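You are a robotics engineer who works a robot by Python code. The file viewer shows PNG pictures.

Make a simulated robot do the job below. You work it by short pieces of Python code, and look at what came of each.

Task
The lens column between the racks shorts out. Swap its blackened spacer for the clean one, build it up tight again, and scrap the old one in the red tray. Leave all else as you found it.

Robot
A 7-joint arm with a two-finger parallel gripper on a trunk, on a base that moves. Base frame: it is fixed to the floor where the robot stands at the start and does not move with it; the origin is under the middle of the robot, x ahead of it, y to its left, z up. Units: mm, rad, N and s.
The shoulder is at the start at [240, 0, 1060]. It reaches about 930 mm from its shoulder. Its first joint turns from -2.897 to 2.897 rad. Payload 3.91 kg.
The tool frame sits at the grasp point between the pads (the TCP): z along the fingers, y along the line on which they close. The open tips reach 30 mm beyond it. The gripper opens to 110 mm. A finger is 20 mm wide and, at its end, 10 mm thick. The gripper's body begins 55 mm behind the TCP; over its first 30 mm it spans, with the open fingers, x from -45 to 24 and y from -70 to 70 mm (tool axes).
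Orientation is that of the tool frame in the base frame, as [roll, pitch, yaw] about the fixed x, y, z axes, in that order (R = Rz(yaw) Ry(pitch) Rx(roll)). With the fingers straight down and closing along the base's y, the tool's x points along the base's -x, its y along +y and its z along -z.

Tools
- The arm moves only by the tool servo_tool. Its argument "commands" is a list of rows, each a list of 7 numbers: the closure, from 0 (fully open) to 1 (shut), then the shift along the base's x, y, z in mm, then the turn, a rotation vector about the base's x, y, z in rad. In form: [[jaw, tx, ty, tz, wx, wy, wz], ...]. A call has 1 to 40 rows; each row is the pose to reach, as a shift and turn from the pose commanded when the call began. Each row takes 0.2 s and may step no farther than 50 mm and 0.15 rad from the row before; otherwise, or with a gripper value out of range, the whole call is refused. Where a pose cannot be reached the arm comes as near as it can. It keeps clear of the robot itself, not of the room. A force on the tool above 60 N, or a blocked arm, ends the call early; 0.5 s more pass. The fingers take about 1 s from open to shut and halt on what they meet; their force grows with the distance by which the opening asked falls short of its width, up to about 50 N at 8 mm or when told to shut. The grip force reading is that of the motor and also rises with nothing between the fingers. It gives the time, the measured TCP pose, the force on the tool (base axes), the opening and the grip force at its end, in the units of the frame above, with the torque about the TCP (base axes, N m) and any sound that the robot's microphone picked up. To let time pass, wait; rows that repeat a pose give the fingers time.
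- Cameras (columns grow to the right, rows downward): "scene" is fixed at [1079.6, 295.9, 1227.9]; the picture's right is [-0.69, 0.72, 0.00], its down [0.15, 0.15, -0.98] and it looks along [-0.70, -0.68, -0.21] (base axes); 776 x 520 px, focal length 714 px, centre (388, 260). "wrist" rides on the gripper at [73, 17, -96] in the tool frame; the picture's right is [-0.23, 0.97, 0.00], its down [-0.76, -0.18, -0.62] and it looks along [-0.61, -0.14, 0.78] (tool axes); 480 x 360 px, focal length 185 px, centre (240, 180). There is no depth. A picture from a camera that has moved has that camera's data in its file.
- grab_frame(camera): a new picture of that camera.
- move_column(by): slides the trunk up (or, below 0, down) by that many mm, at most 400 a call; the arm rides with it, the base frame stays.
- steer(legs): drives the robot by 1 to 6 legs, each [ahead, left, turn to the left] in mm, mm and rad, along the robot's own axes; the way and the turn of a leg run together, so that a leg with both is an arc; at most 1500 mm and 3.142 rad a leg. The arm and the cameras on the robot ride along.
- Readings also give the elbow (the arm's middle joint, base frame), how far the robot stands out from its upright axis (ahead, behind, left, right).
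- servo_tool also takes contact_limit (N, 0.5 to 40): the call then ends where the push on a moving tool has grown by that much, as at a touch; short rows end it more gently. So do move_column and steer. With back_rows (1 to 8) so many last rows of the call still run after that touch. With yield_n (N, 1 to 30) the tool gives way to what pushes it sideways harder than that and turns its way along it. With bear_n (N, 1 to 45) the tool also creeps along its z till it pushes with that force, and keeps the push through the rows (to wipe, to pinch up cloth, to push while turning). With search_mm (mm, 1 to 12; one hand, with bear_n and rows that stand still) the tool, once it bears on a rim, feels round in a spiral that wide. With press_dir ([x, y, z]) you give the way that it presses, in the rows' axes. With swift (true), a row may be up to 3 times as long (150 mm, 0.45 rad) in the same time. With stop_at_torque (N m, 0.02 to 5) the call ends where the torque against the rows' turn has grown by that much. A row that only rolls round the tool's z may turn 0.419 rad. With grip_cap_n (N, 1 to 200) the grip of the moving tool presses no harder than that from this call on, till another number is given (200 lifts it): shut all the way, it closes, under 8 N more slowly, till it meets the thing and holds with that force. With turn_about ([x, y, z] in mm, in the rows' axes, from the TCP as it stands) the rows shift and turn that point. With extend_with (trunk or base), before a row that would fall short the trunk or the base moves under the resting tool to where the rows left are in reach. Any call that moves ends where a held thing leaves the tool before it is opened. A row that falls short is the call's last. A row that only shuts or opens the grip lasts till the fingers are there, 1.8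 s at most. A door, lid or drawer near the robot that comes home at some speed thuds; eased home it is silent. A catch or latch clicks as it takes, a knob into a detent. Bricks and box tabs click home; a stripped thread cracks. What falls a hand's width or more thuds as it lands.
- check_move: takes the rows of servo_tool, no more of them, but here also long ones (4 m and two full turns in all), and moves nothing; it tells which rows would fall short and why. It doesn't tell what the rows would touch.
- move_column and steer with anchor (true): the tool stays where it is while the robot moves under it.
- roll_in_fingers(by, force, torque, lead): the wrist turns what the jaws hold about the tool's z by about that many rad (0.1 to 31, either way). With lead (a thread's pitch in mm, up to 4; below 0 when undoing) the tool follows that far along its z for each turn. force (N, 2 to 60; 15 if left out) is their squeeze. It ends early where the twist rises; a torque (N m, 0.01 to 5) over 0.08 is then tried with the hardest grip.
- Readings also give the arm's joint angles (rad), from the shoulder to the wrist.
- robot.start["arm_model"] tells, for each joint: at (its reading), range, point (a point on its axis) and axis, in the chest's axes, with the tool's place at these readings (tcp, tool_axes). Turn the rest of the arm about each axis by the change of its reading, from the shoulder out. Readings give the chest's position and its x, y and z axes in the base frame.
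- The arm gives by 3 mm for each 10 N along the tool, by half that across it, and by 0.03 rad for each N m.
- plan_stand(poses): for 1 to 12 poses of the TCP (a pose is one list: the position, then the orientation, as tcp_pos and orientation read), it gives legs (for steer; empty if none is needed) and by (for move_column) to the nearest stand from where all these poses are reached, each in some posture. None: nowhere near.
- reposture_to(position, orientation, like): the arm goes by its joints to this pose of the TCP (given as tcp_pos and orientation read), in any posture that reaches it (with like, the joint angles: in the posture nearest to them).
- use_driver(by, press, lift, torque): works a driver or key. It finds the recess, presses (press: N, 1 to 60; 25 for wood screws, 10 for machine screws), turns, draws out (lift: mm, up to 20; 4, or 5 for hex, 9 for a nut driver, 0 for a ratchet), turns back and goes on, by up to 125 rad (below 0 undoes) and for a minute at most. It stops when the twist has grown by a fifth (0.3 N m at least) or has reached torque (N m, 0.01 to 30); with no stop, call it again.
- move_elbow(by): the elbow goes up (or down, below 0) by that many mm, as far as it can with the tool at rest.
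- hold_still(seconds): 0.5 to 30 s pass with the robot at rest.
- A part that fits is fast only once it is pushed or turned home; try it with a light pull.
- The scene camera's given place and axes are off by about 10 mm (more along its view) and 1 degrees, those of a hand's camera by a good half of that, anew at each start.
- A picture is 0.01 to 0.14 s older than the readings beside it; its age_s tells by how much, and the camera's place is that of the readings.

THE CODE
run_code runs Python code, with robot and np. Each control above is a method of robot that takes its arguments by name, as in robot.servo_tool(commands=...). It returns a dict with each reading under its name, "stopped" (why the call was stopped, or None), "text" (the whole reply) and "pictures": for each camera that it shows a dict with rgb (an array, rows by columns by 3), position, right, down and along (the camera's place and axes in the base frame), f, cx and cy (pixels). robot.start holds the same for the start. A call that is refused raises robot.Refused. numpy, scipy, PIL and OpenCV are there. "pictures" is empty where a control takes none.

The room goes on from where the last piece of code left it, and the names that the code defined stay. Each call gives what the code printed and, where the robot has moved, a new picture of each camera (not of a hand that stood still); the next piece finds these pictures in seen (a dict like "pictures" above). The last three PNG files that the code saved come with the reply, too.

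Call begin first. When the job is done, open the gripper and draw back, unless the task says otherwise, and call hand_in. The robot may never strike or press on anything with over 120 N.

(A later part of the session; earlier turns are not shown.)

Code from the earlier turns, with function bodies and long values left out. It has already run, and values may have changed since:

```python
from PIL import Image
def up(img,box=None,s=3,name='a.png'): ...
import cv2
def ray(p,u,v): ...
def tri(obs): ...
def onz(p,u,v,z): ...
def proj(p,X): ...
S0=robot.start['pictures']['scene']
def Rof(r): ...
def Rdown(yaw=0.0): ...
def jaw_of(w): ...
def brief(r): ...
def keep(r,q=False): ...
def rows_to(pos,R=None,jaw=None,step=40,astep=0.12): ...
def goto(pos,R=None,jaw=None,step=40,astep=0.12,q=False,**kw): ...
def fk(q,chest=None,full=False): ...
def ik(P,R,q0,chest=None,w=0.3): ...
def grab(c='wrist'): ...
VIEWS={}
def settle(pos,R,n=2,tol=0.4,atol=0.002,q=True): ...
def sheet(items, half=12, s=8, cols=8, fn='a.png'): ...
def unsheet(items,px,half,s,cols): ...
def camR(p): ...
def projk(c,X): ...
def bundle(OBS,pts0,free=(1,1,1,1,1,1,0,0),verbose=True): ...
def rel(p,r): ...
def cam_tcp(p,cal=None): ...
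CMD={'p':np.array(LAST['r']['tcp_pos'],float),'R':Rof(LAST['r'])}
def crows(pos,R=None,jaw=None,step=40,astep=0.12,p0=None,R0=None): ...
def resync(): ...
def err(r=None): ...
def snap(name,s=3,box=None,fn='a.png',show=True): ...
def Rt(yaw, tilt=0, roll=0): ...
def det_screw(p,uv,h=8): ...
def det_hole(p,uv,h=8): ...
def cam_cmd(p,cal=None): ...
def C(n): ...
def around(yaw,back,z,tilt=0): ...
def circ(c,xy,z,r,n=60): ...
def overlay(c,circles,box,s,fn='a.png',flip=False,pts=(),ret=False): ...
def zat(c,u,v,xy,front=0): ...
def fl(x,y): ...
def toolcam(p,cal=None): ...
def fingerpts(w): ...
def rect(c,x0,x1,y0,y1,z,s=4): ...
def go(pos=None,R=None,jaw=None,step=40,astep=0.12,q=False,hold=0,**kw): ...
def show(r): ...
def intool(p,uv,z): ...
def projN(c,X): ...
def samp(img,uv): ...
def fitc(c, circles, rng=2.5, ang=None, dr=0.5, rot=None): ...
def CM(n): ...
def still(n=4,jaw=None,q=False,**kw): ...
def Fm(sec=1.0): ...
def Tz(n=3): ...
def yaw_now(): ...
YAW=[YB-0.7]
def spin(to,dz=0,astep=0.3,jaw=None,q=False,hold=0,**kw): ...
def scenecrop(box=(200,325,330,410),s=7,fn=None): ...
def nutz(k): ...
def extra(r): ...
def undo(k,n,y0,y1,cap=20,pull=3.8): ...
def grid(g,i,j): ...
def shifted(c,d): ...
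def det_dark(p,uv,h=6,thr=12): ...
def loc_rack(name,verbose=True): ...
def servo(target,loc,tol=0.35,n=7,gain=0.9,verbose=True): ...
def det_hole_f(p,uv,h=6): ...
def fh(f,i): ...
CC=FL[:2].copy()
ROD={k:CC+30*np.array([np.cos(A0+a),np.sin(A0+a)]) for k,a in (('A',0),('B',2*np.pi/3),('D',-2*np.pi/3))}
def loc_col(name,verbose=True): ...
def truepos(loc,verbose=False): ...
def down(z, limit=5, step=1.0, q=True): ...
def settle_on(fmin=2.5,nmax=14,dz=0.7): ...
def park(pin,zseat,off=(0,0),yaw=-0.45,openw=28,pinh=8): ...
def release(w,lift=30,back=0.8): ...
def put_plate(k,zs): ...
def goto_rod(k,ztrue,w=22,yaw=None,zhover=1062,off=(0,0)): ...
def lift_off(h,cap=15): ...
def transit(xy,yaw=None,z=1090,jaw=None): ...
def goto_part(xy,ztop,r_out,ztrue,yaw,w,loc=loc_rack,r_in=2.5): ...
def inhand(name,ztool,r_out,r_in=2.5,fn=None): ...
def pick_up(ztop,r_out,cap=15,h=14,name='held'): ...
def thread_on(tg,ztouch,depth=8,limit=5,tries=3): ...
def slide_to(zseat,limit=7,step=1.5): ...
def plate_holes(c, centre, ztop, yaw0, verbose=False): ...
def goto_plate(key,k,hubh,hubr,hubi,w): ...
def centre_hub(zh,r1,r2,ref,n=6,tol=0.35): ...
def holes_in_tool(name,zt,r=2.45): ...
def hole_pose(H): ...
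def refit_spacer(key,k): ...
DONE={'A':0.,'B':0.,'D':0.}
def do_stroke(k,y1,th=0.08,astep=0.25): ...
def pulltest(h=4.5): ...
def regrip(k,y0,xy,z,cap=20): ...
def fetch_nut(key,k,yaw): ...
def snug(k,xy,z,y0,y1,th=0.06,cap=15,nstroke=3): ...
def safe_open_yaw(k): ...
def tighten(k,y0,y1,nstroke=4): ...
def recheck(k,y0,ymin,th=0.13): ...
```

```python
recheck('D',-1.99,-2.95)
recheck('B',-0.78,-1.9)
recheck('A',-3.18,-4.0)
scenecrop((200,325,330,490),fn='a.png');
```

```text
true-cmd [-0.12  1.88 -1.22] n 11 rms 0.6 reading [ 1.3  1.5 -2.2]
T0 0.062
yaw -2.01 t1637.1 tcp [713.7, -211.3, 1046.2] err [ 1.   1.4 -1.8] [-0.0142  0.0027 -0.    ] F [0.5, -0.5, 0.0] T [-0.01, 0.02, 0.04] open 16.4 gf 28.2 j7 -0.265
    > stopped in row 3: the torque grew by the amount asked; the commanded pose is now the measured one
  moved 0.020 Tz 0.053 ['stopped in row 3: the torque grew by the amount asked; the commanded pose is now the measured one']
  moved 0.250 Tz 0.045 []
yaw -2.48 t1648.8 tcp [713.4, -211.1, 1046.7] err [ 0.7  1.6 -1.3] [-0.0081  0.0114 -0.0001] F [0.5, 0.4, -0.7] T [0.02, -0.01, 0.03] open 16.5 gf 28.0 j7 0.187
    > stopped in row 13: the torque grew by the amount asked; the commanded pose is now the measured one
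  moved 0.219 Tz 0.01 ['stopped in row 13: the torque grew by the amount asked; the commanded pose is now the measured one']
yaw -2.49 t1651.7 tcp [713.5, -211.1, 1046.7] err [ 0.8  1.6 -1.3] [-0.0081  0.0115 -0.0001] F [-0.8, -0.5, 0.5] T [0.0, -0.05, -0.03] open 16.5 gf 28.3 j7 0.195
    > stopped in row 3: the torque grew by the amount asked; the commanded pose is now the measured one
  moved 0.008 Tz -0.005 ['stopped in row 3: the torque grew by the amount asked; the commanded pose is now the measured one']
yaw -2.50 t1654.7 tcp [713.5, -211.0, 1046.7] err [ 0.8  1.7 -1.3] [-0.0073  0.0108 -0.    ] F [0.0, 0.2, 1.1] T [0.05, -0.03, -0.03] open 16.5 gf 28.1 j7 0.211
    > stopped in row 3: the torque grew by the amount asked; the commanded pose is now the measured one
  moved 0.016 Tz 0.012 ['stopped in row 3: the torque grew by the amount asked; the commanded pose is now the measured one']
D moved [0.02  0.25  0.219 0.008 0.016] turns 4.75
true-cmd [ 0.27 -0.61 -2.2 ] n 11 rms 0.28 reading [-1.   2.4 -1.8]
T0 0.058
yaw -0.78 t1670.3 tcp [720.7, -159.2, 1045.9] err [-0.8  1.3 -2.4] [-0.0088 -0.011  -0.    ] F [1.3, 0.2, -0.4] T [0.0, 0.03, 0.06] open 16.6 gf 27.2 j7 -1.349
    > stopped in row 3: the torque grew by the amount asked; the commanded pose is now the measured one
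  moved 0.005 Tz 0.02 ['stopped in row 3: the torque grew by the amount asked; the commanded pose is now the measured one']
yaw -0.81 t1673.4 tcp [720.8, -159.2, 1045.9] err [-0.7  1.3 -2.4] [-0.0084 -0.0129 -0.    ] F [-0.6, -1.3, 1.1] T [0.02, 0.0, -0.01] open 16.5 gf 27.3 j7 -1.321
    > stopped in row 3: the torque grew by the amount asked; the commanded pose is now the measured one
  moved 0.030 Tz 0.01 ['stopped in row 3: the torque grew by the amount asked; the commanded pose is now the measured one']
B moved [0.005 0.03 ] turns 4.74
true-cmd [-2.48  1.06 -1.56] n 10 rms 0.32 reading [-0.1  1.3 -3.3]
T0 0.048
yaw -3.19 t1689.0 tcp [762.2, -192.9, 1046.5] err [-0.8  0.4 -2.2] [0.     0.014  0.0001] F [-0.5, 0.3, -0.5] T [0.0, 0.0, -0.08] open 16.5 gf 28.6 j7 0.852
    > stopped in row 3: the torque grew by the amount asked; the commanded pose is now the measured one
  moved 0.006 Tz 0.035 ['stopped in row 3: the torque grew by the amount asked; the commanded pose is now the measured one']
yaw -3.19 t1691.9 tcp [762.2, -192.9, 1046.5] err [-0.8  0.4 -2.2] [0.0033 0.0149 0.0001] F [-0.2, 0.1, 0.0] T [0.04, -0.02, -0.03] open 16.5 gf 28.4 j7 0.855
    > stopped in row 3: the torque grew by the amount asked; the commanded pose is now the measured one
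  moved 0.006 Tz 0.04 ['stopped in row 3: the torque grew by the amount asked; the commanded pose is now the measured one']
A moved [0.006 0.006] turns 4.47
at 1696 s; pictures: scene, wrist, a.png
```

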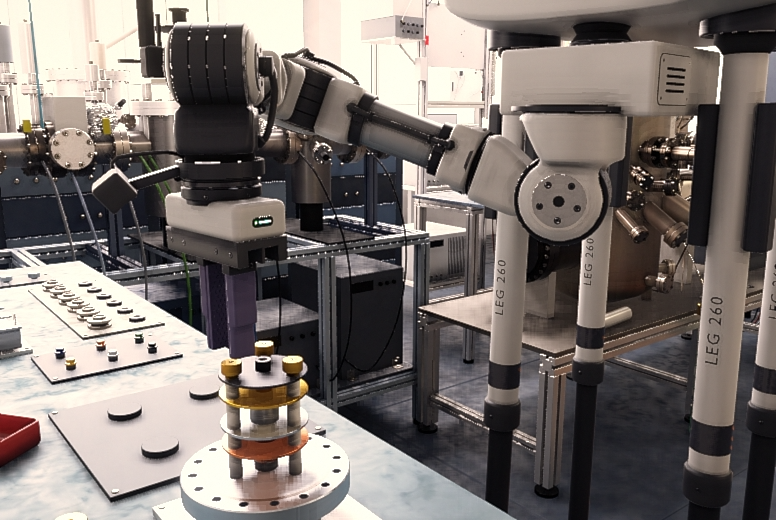

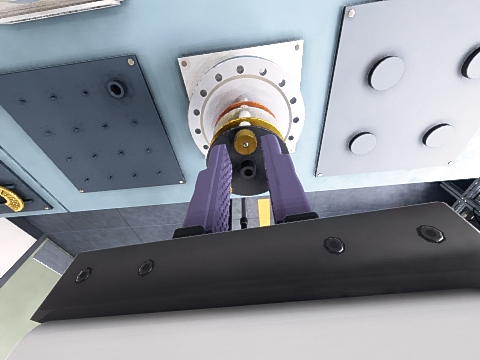

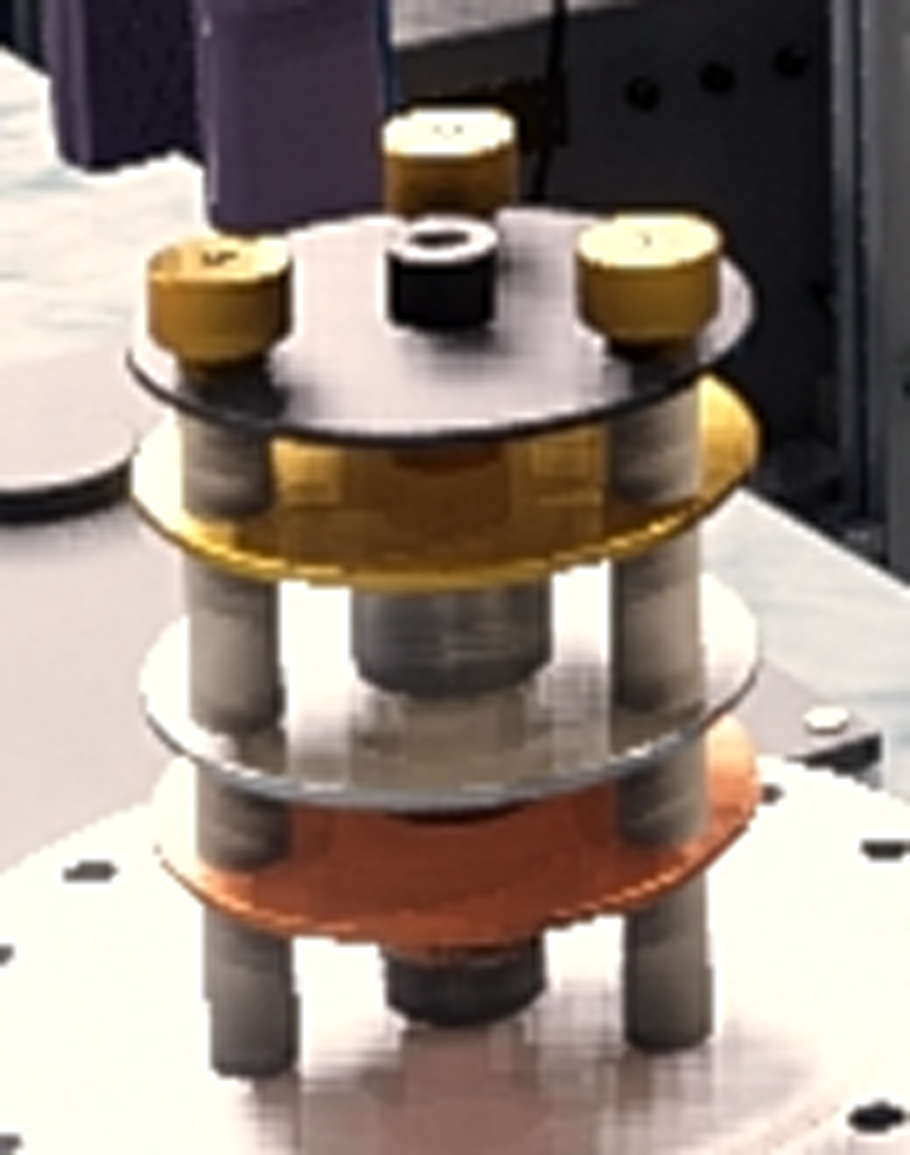

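```python
go(CMD['p']+[0,0,35],step=10,q=True); resync(); YAW[0]=-3.19
go([*CC,1110],Rt(-3.19),jaw=0.0,hold=2,q=True); spin(-1.3,q=True)
go(*around(-1.3,150,1100),q=True); go(*around(-1.3,140,1030,-0.75),q=True); go(*around(-1.3,85,1012,-0.75),hold=1,contact_limit=8)
p=snap('side_end',show=False)
Image.fromarray(np.hstack([cv2.resize(VIEWS[n]['rgb'][::-1,::-1][135:275,170:290].copy(),None,fx=6,fy=6,interpolation=cv2.INTER_CUBIC) for n in ('side2','side_end')])).save('a.png')
go(*around(-1.3,150,1040,-0.75),q=True); go(*around(-1.3,150,1130),q=True)
go([700,-184,1200],Rt(-0.15),hold=1); snap('end_over',fn='b.png')
go([600,-184,1220],Rt(-0.15),hold=1); r=keep(robot.hold_still(seconds=3))
box=(200,330,330,490)
Image.fromarray(np.hstack([cv2.resize(im[box[1]:box[3],box[0]:box[2]],None,fx=5,fy=5,interpolation=cv2.INTER_CUBIC) for im in (S0['rgb'],grab('scene')['rgb'])])).save('c.png')
```

```text
t1706.7 tcp [710.6, -105.3, 1010.4] err [ 1.3  0.4 -1.6] [-0.0034  0.001  -0.0034] F [-0.2, -0.4, 0.1] T [-0.01, -0.02, 0.0] open 109.9 gf 0.0 j7 -0.375
t1712.1 tcp [701.8, -185.6, 1199.1] err [ 1.8 -1.6 -0.9] [-0.     -0.004   0.0044] F [0.1, 0.3, -0.6] T [0.02, 0.0, 0.01] open 109.9 gf 0.1 j7 -2.082
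t1713.2 tcp [600.2, -184.4, 1219.1] err [ 0.2 -0.4 -0.9] [-0.0015 -0.0058  0.0014] F [0.2, 0.4, 0.0] T [0.0, -0.04, 0.03] open 109.9 gf 0.0 j7 -1.963
t1716.2 tcp [600.7, -184.4, 1219.1] rot [ 0.001 -0.001 -0.152] F [-0.1, -0.1, -0.6] T [0.01, 0.01, -0.02] open 109.9 gf 0.1 stop None
at 1716 s; pictures: scene, wrist, a.png, b.png, c.png
```

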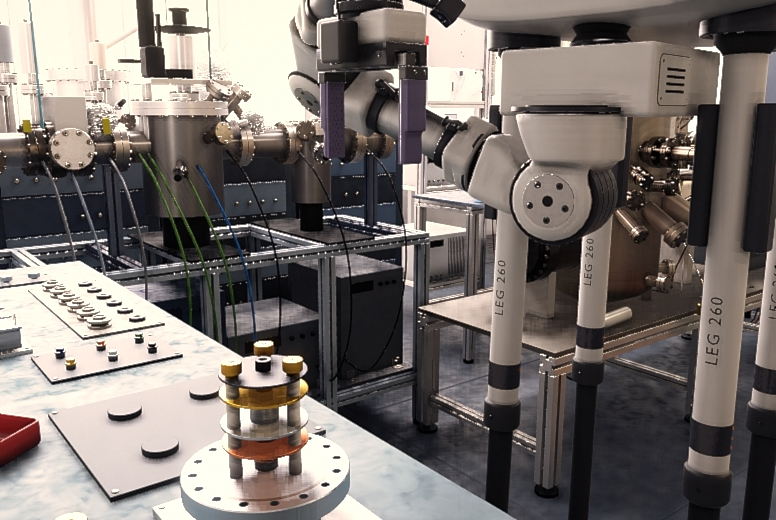

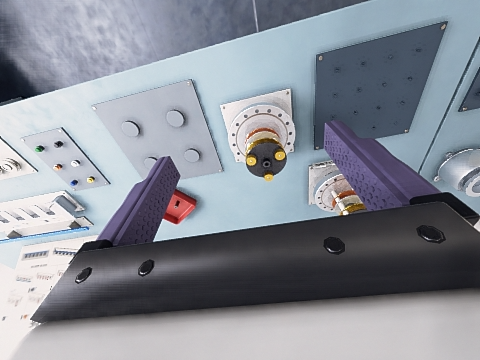

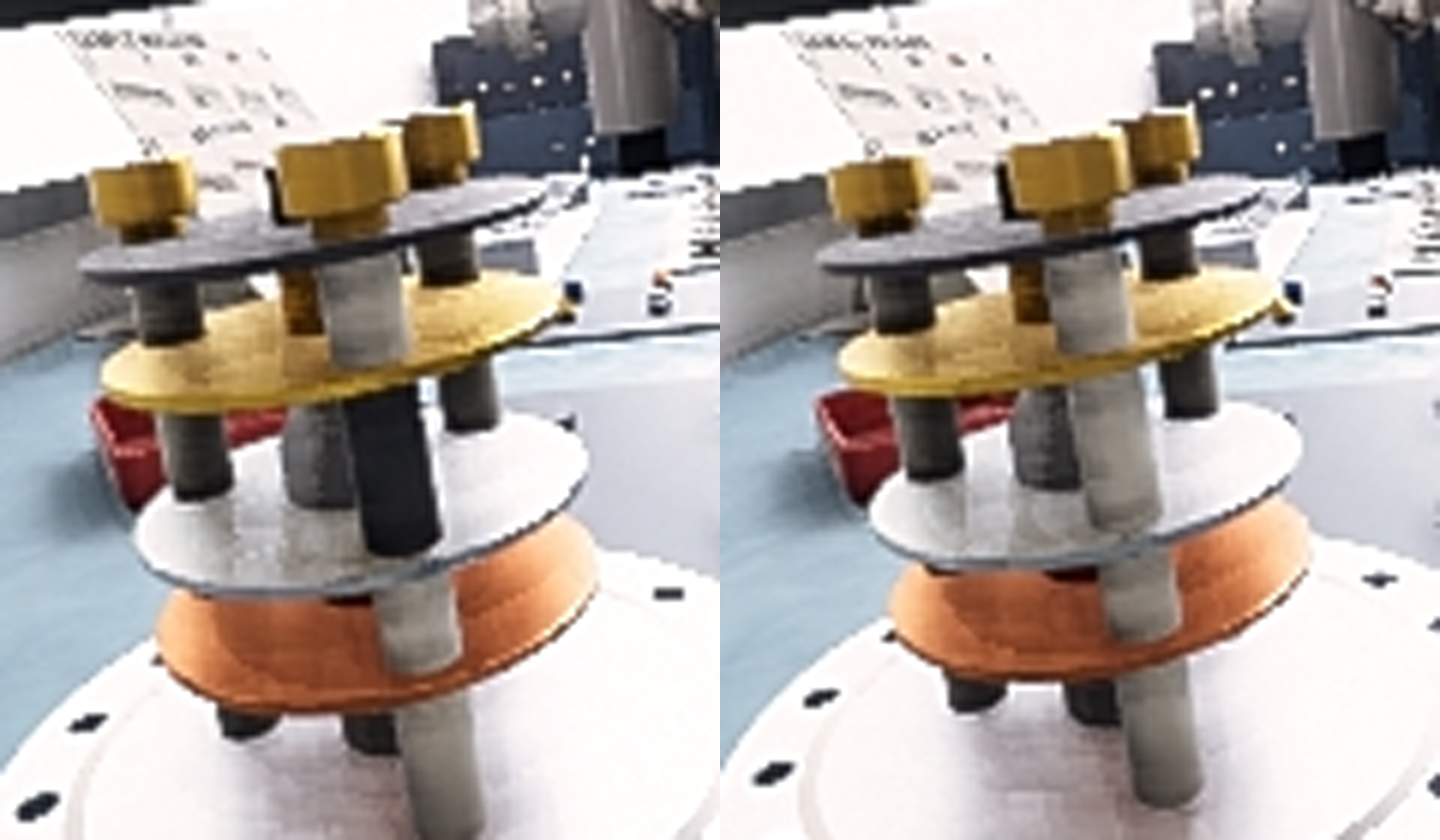

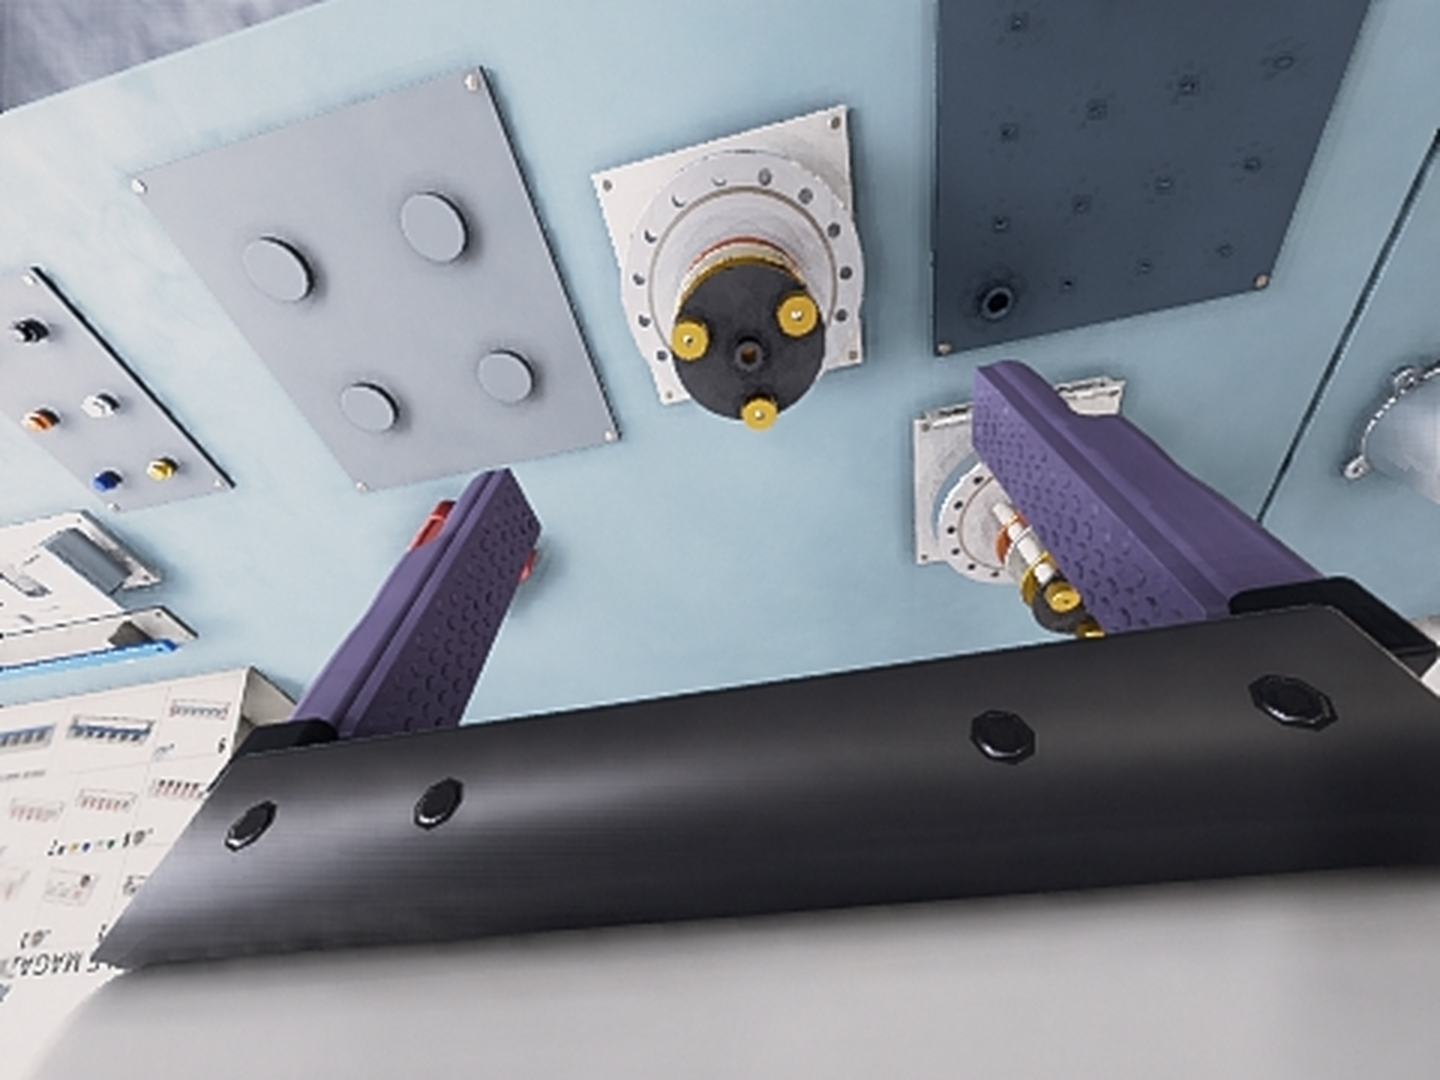

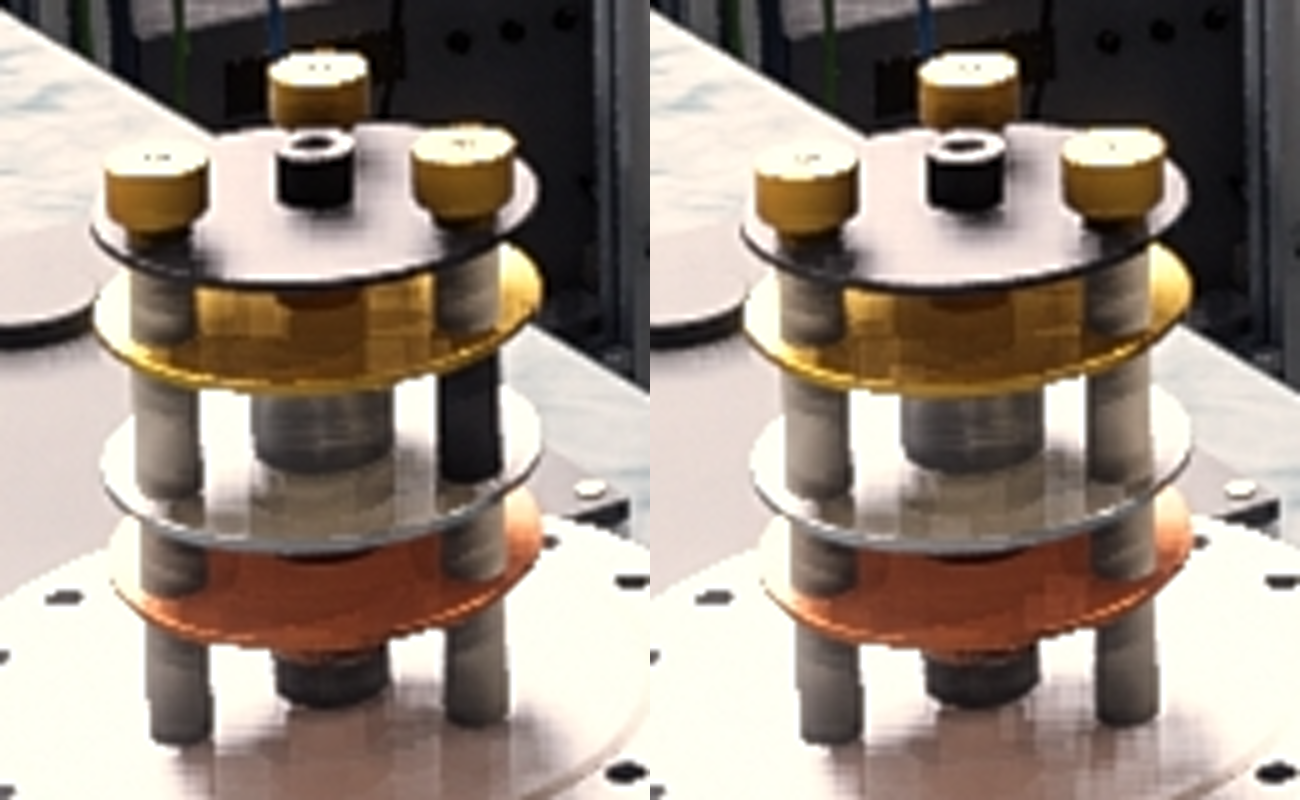

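Request:
hand_in()

```text
Handed in.
```

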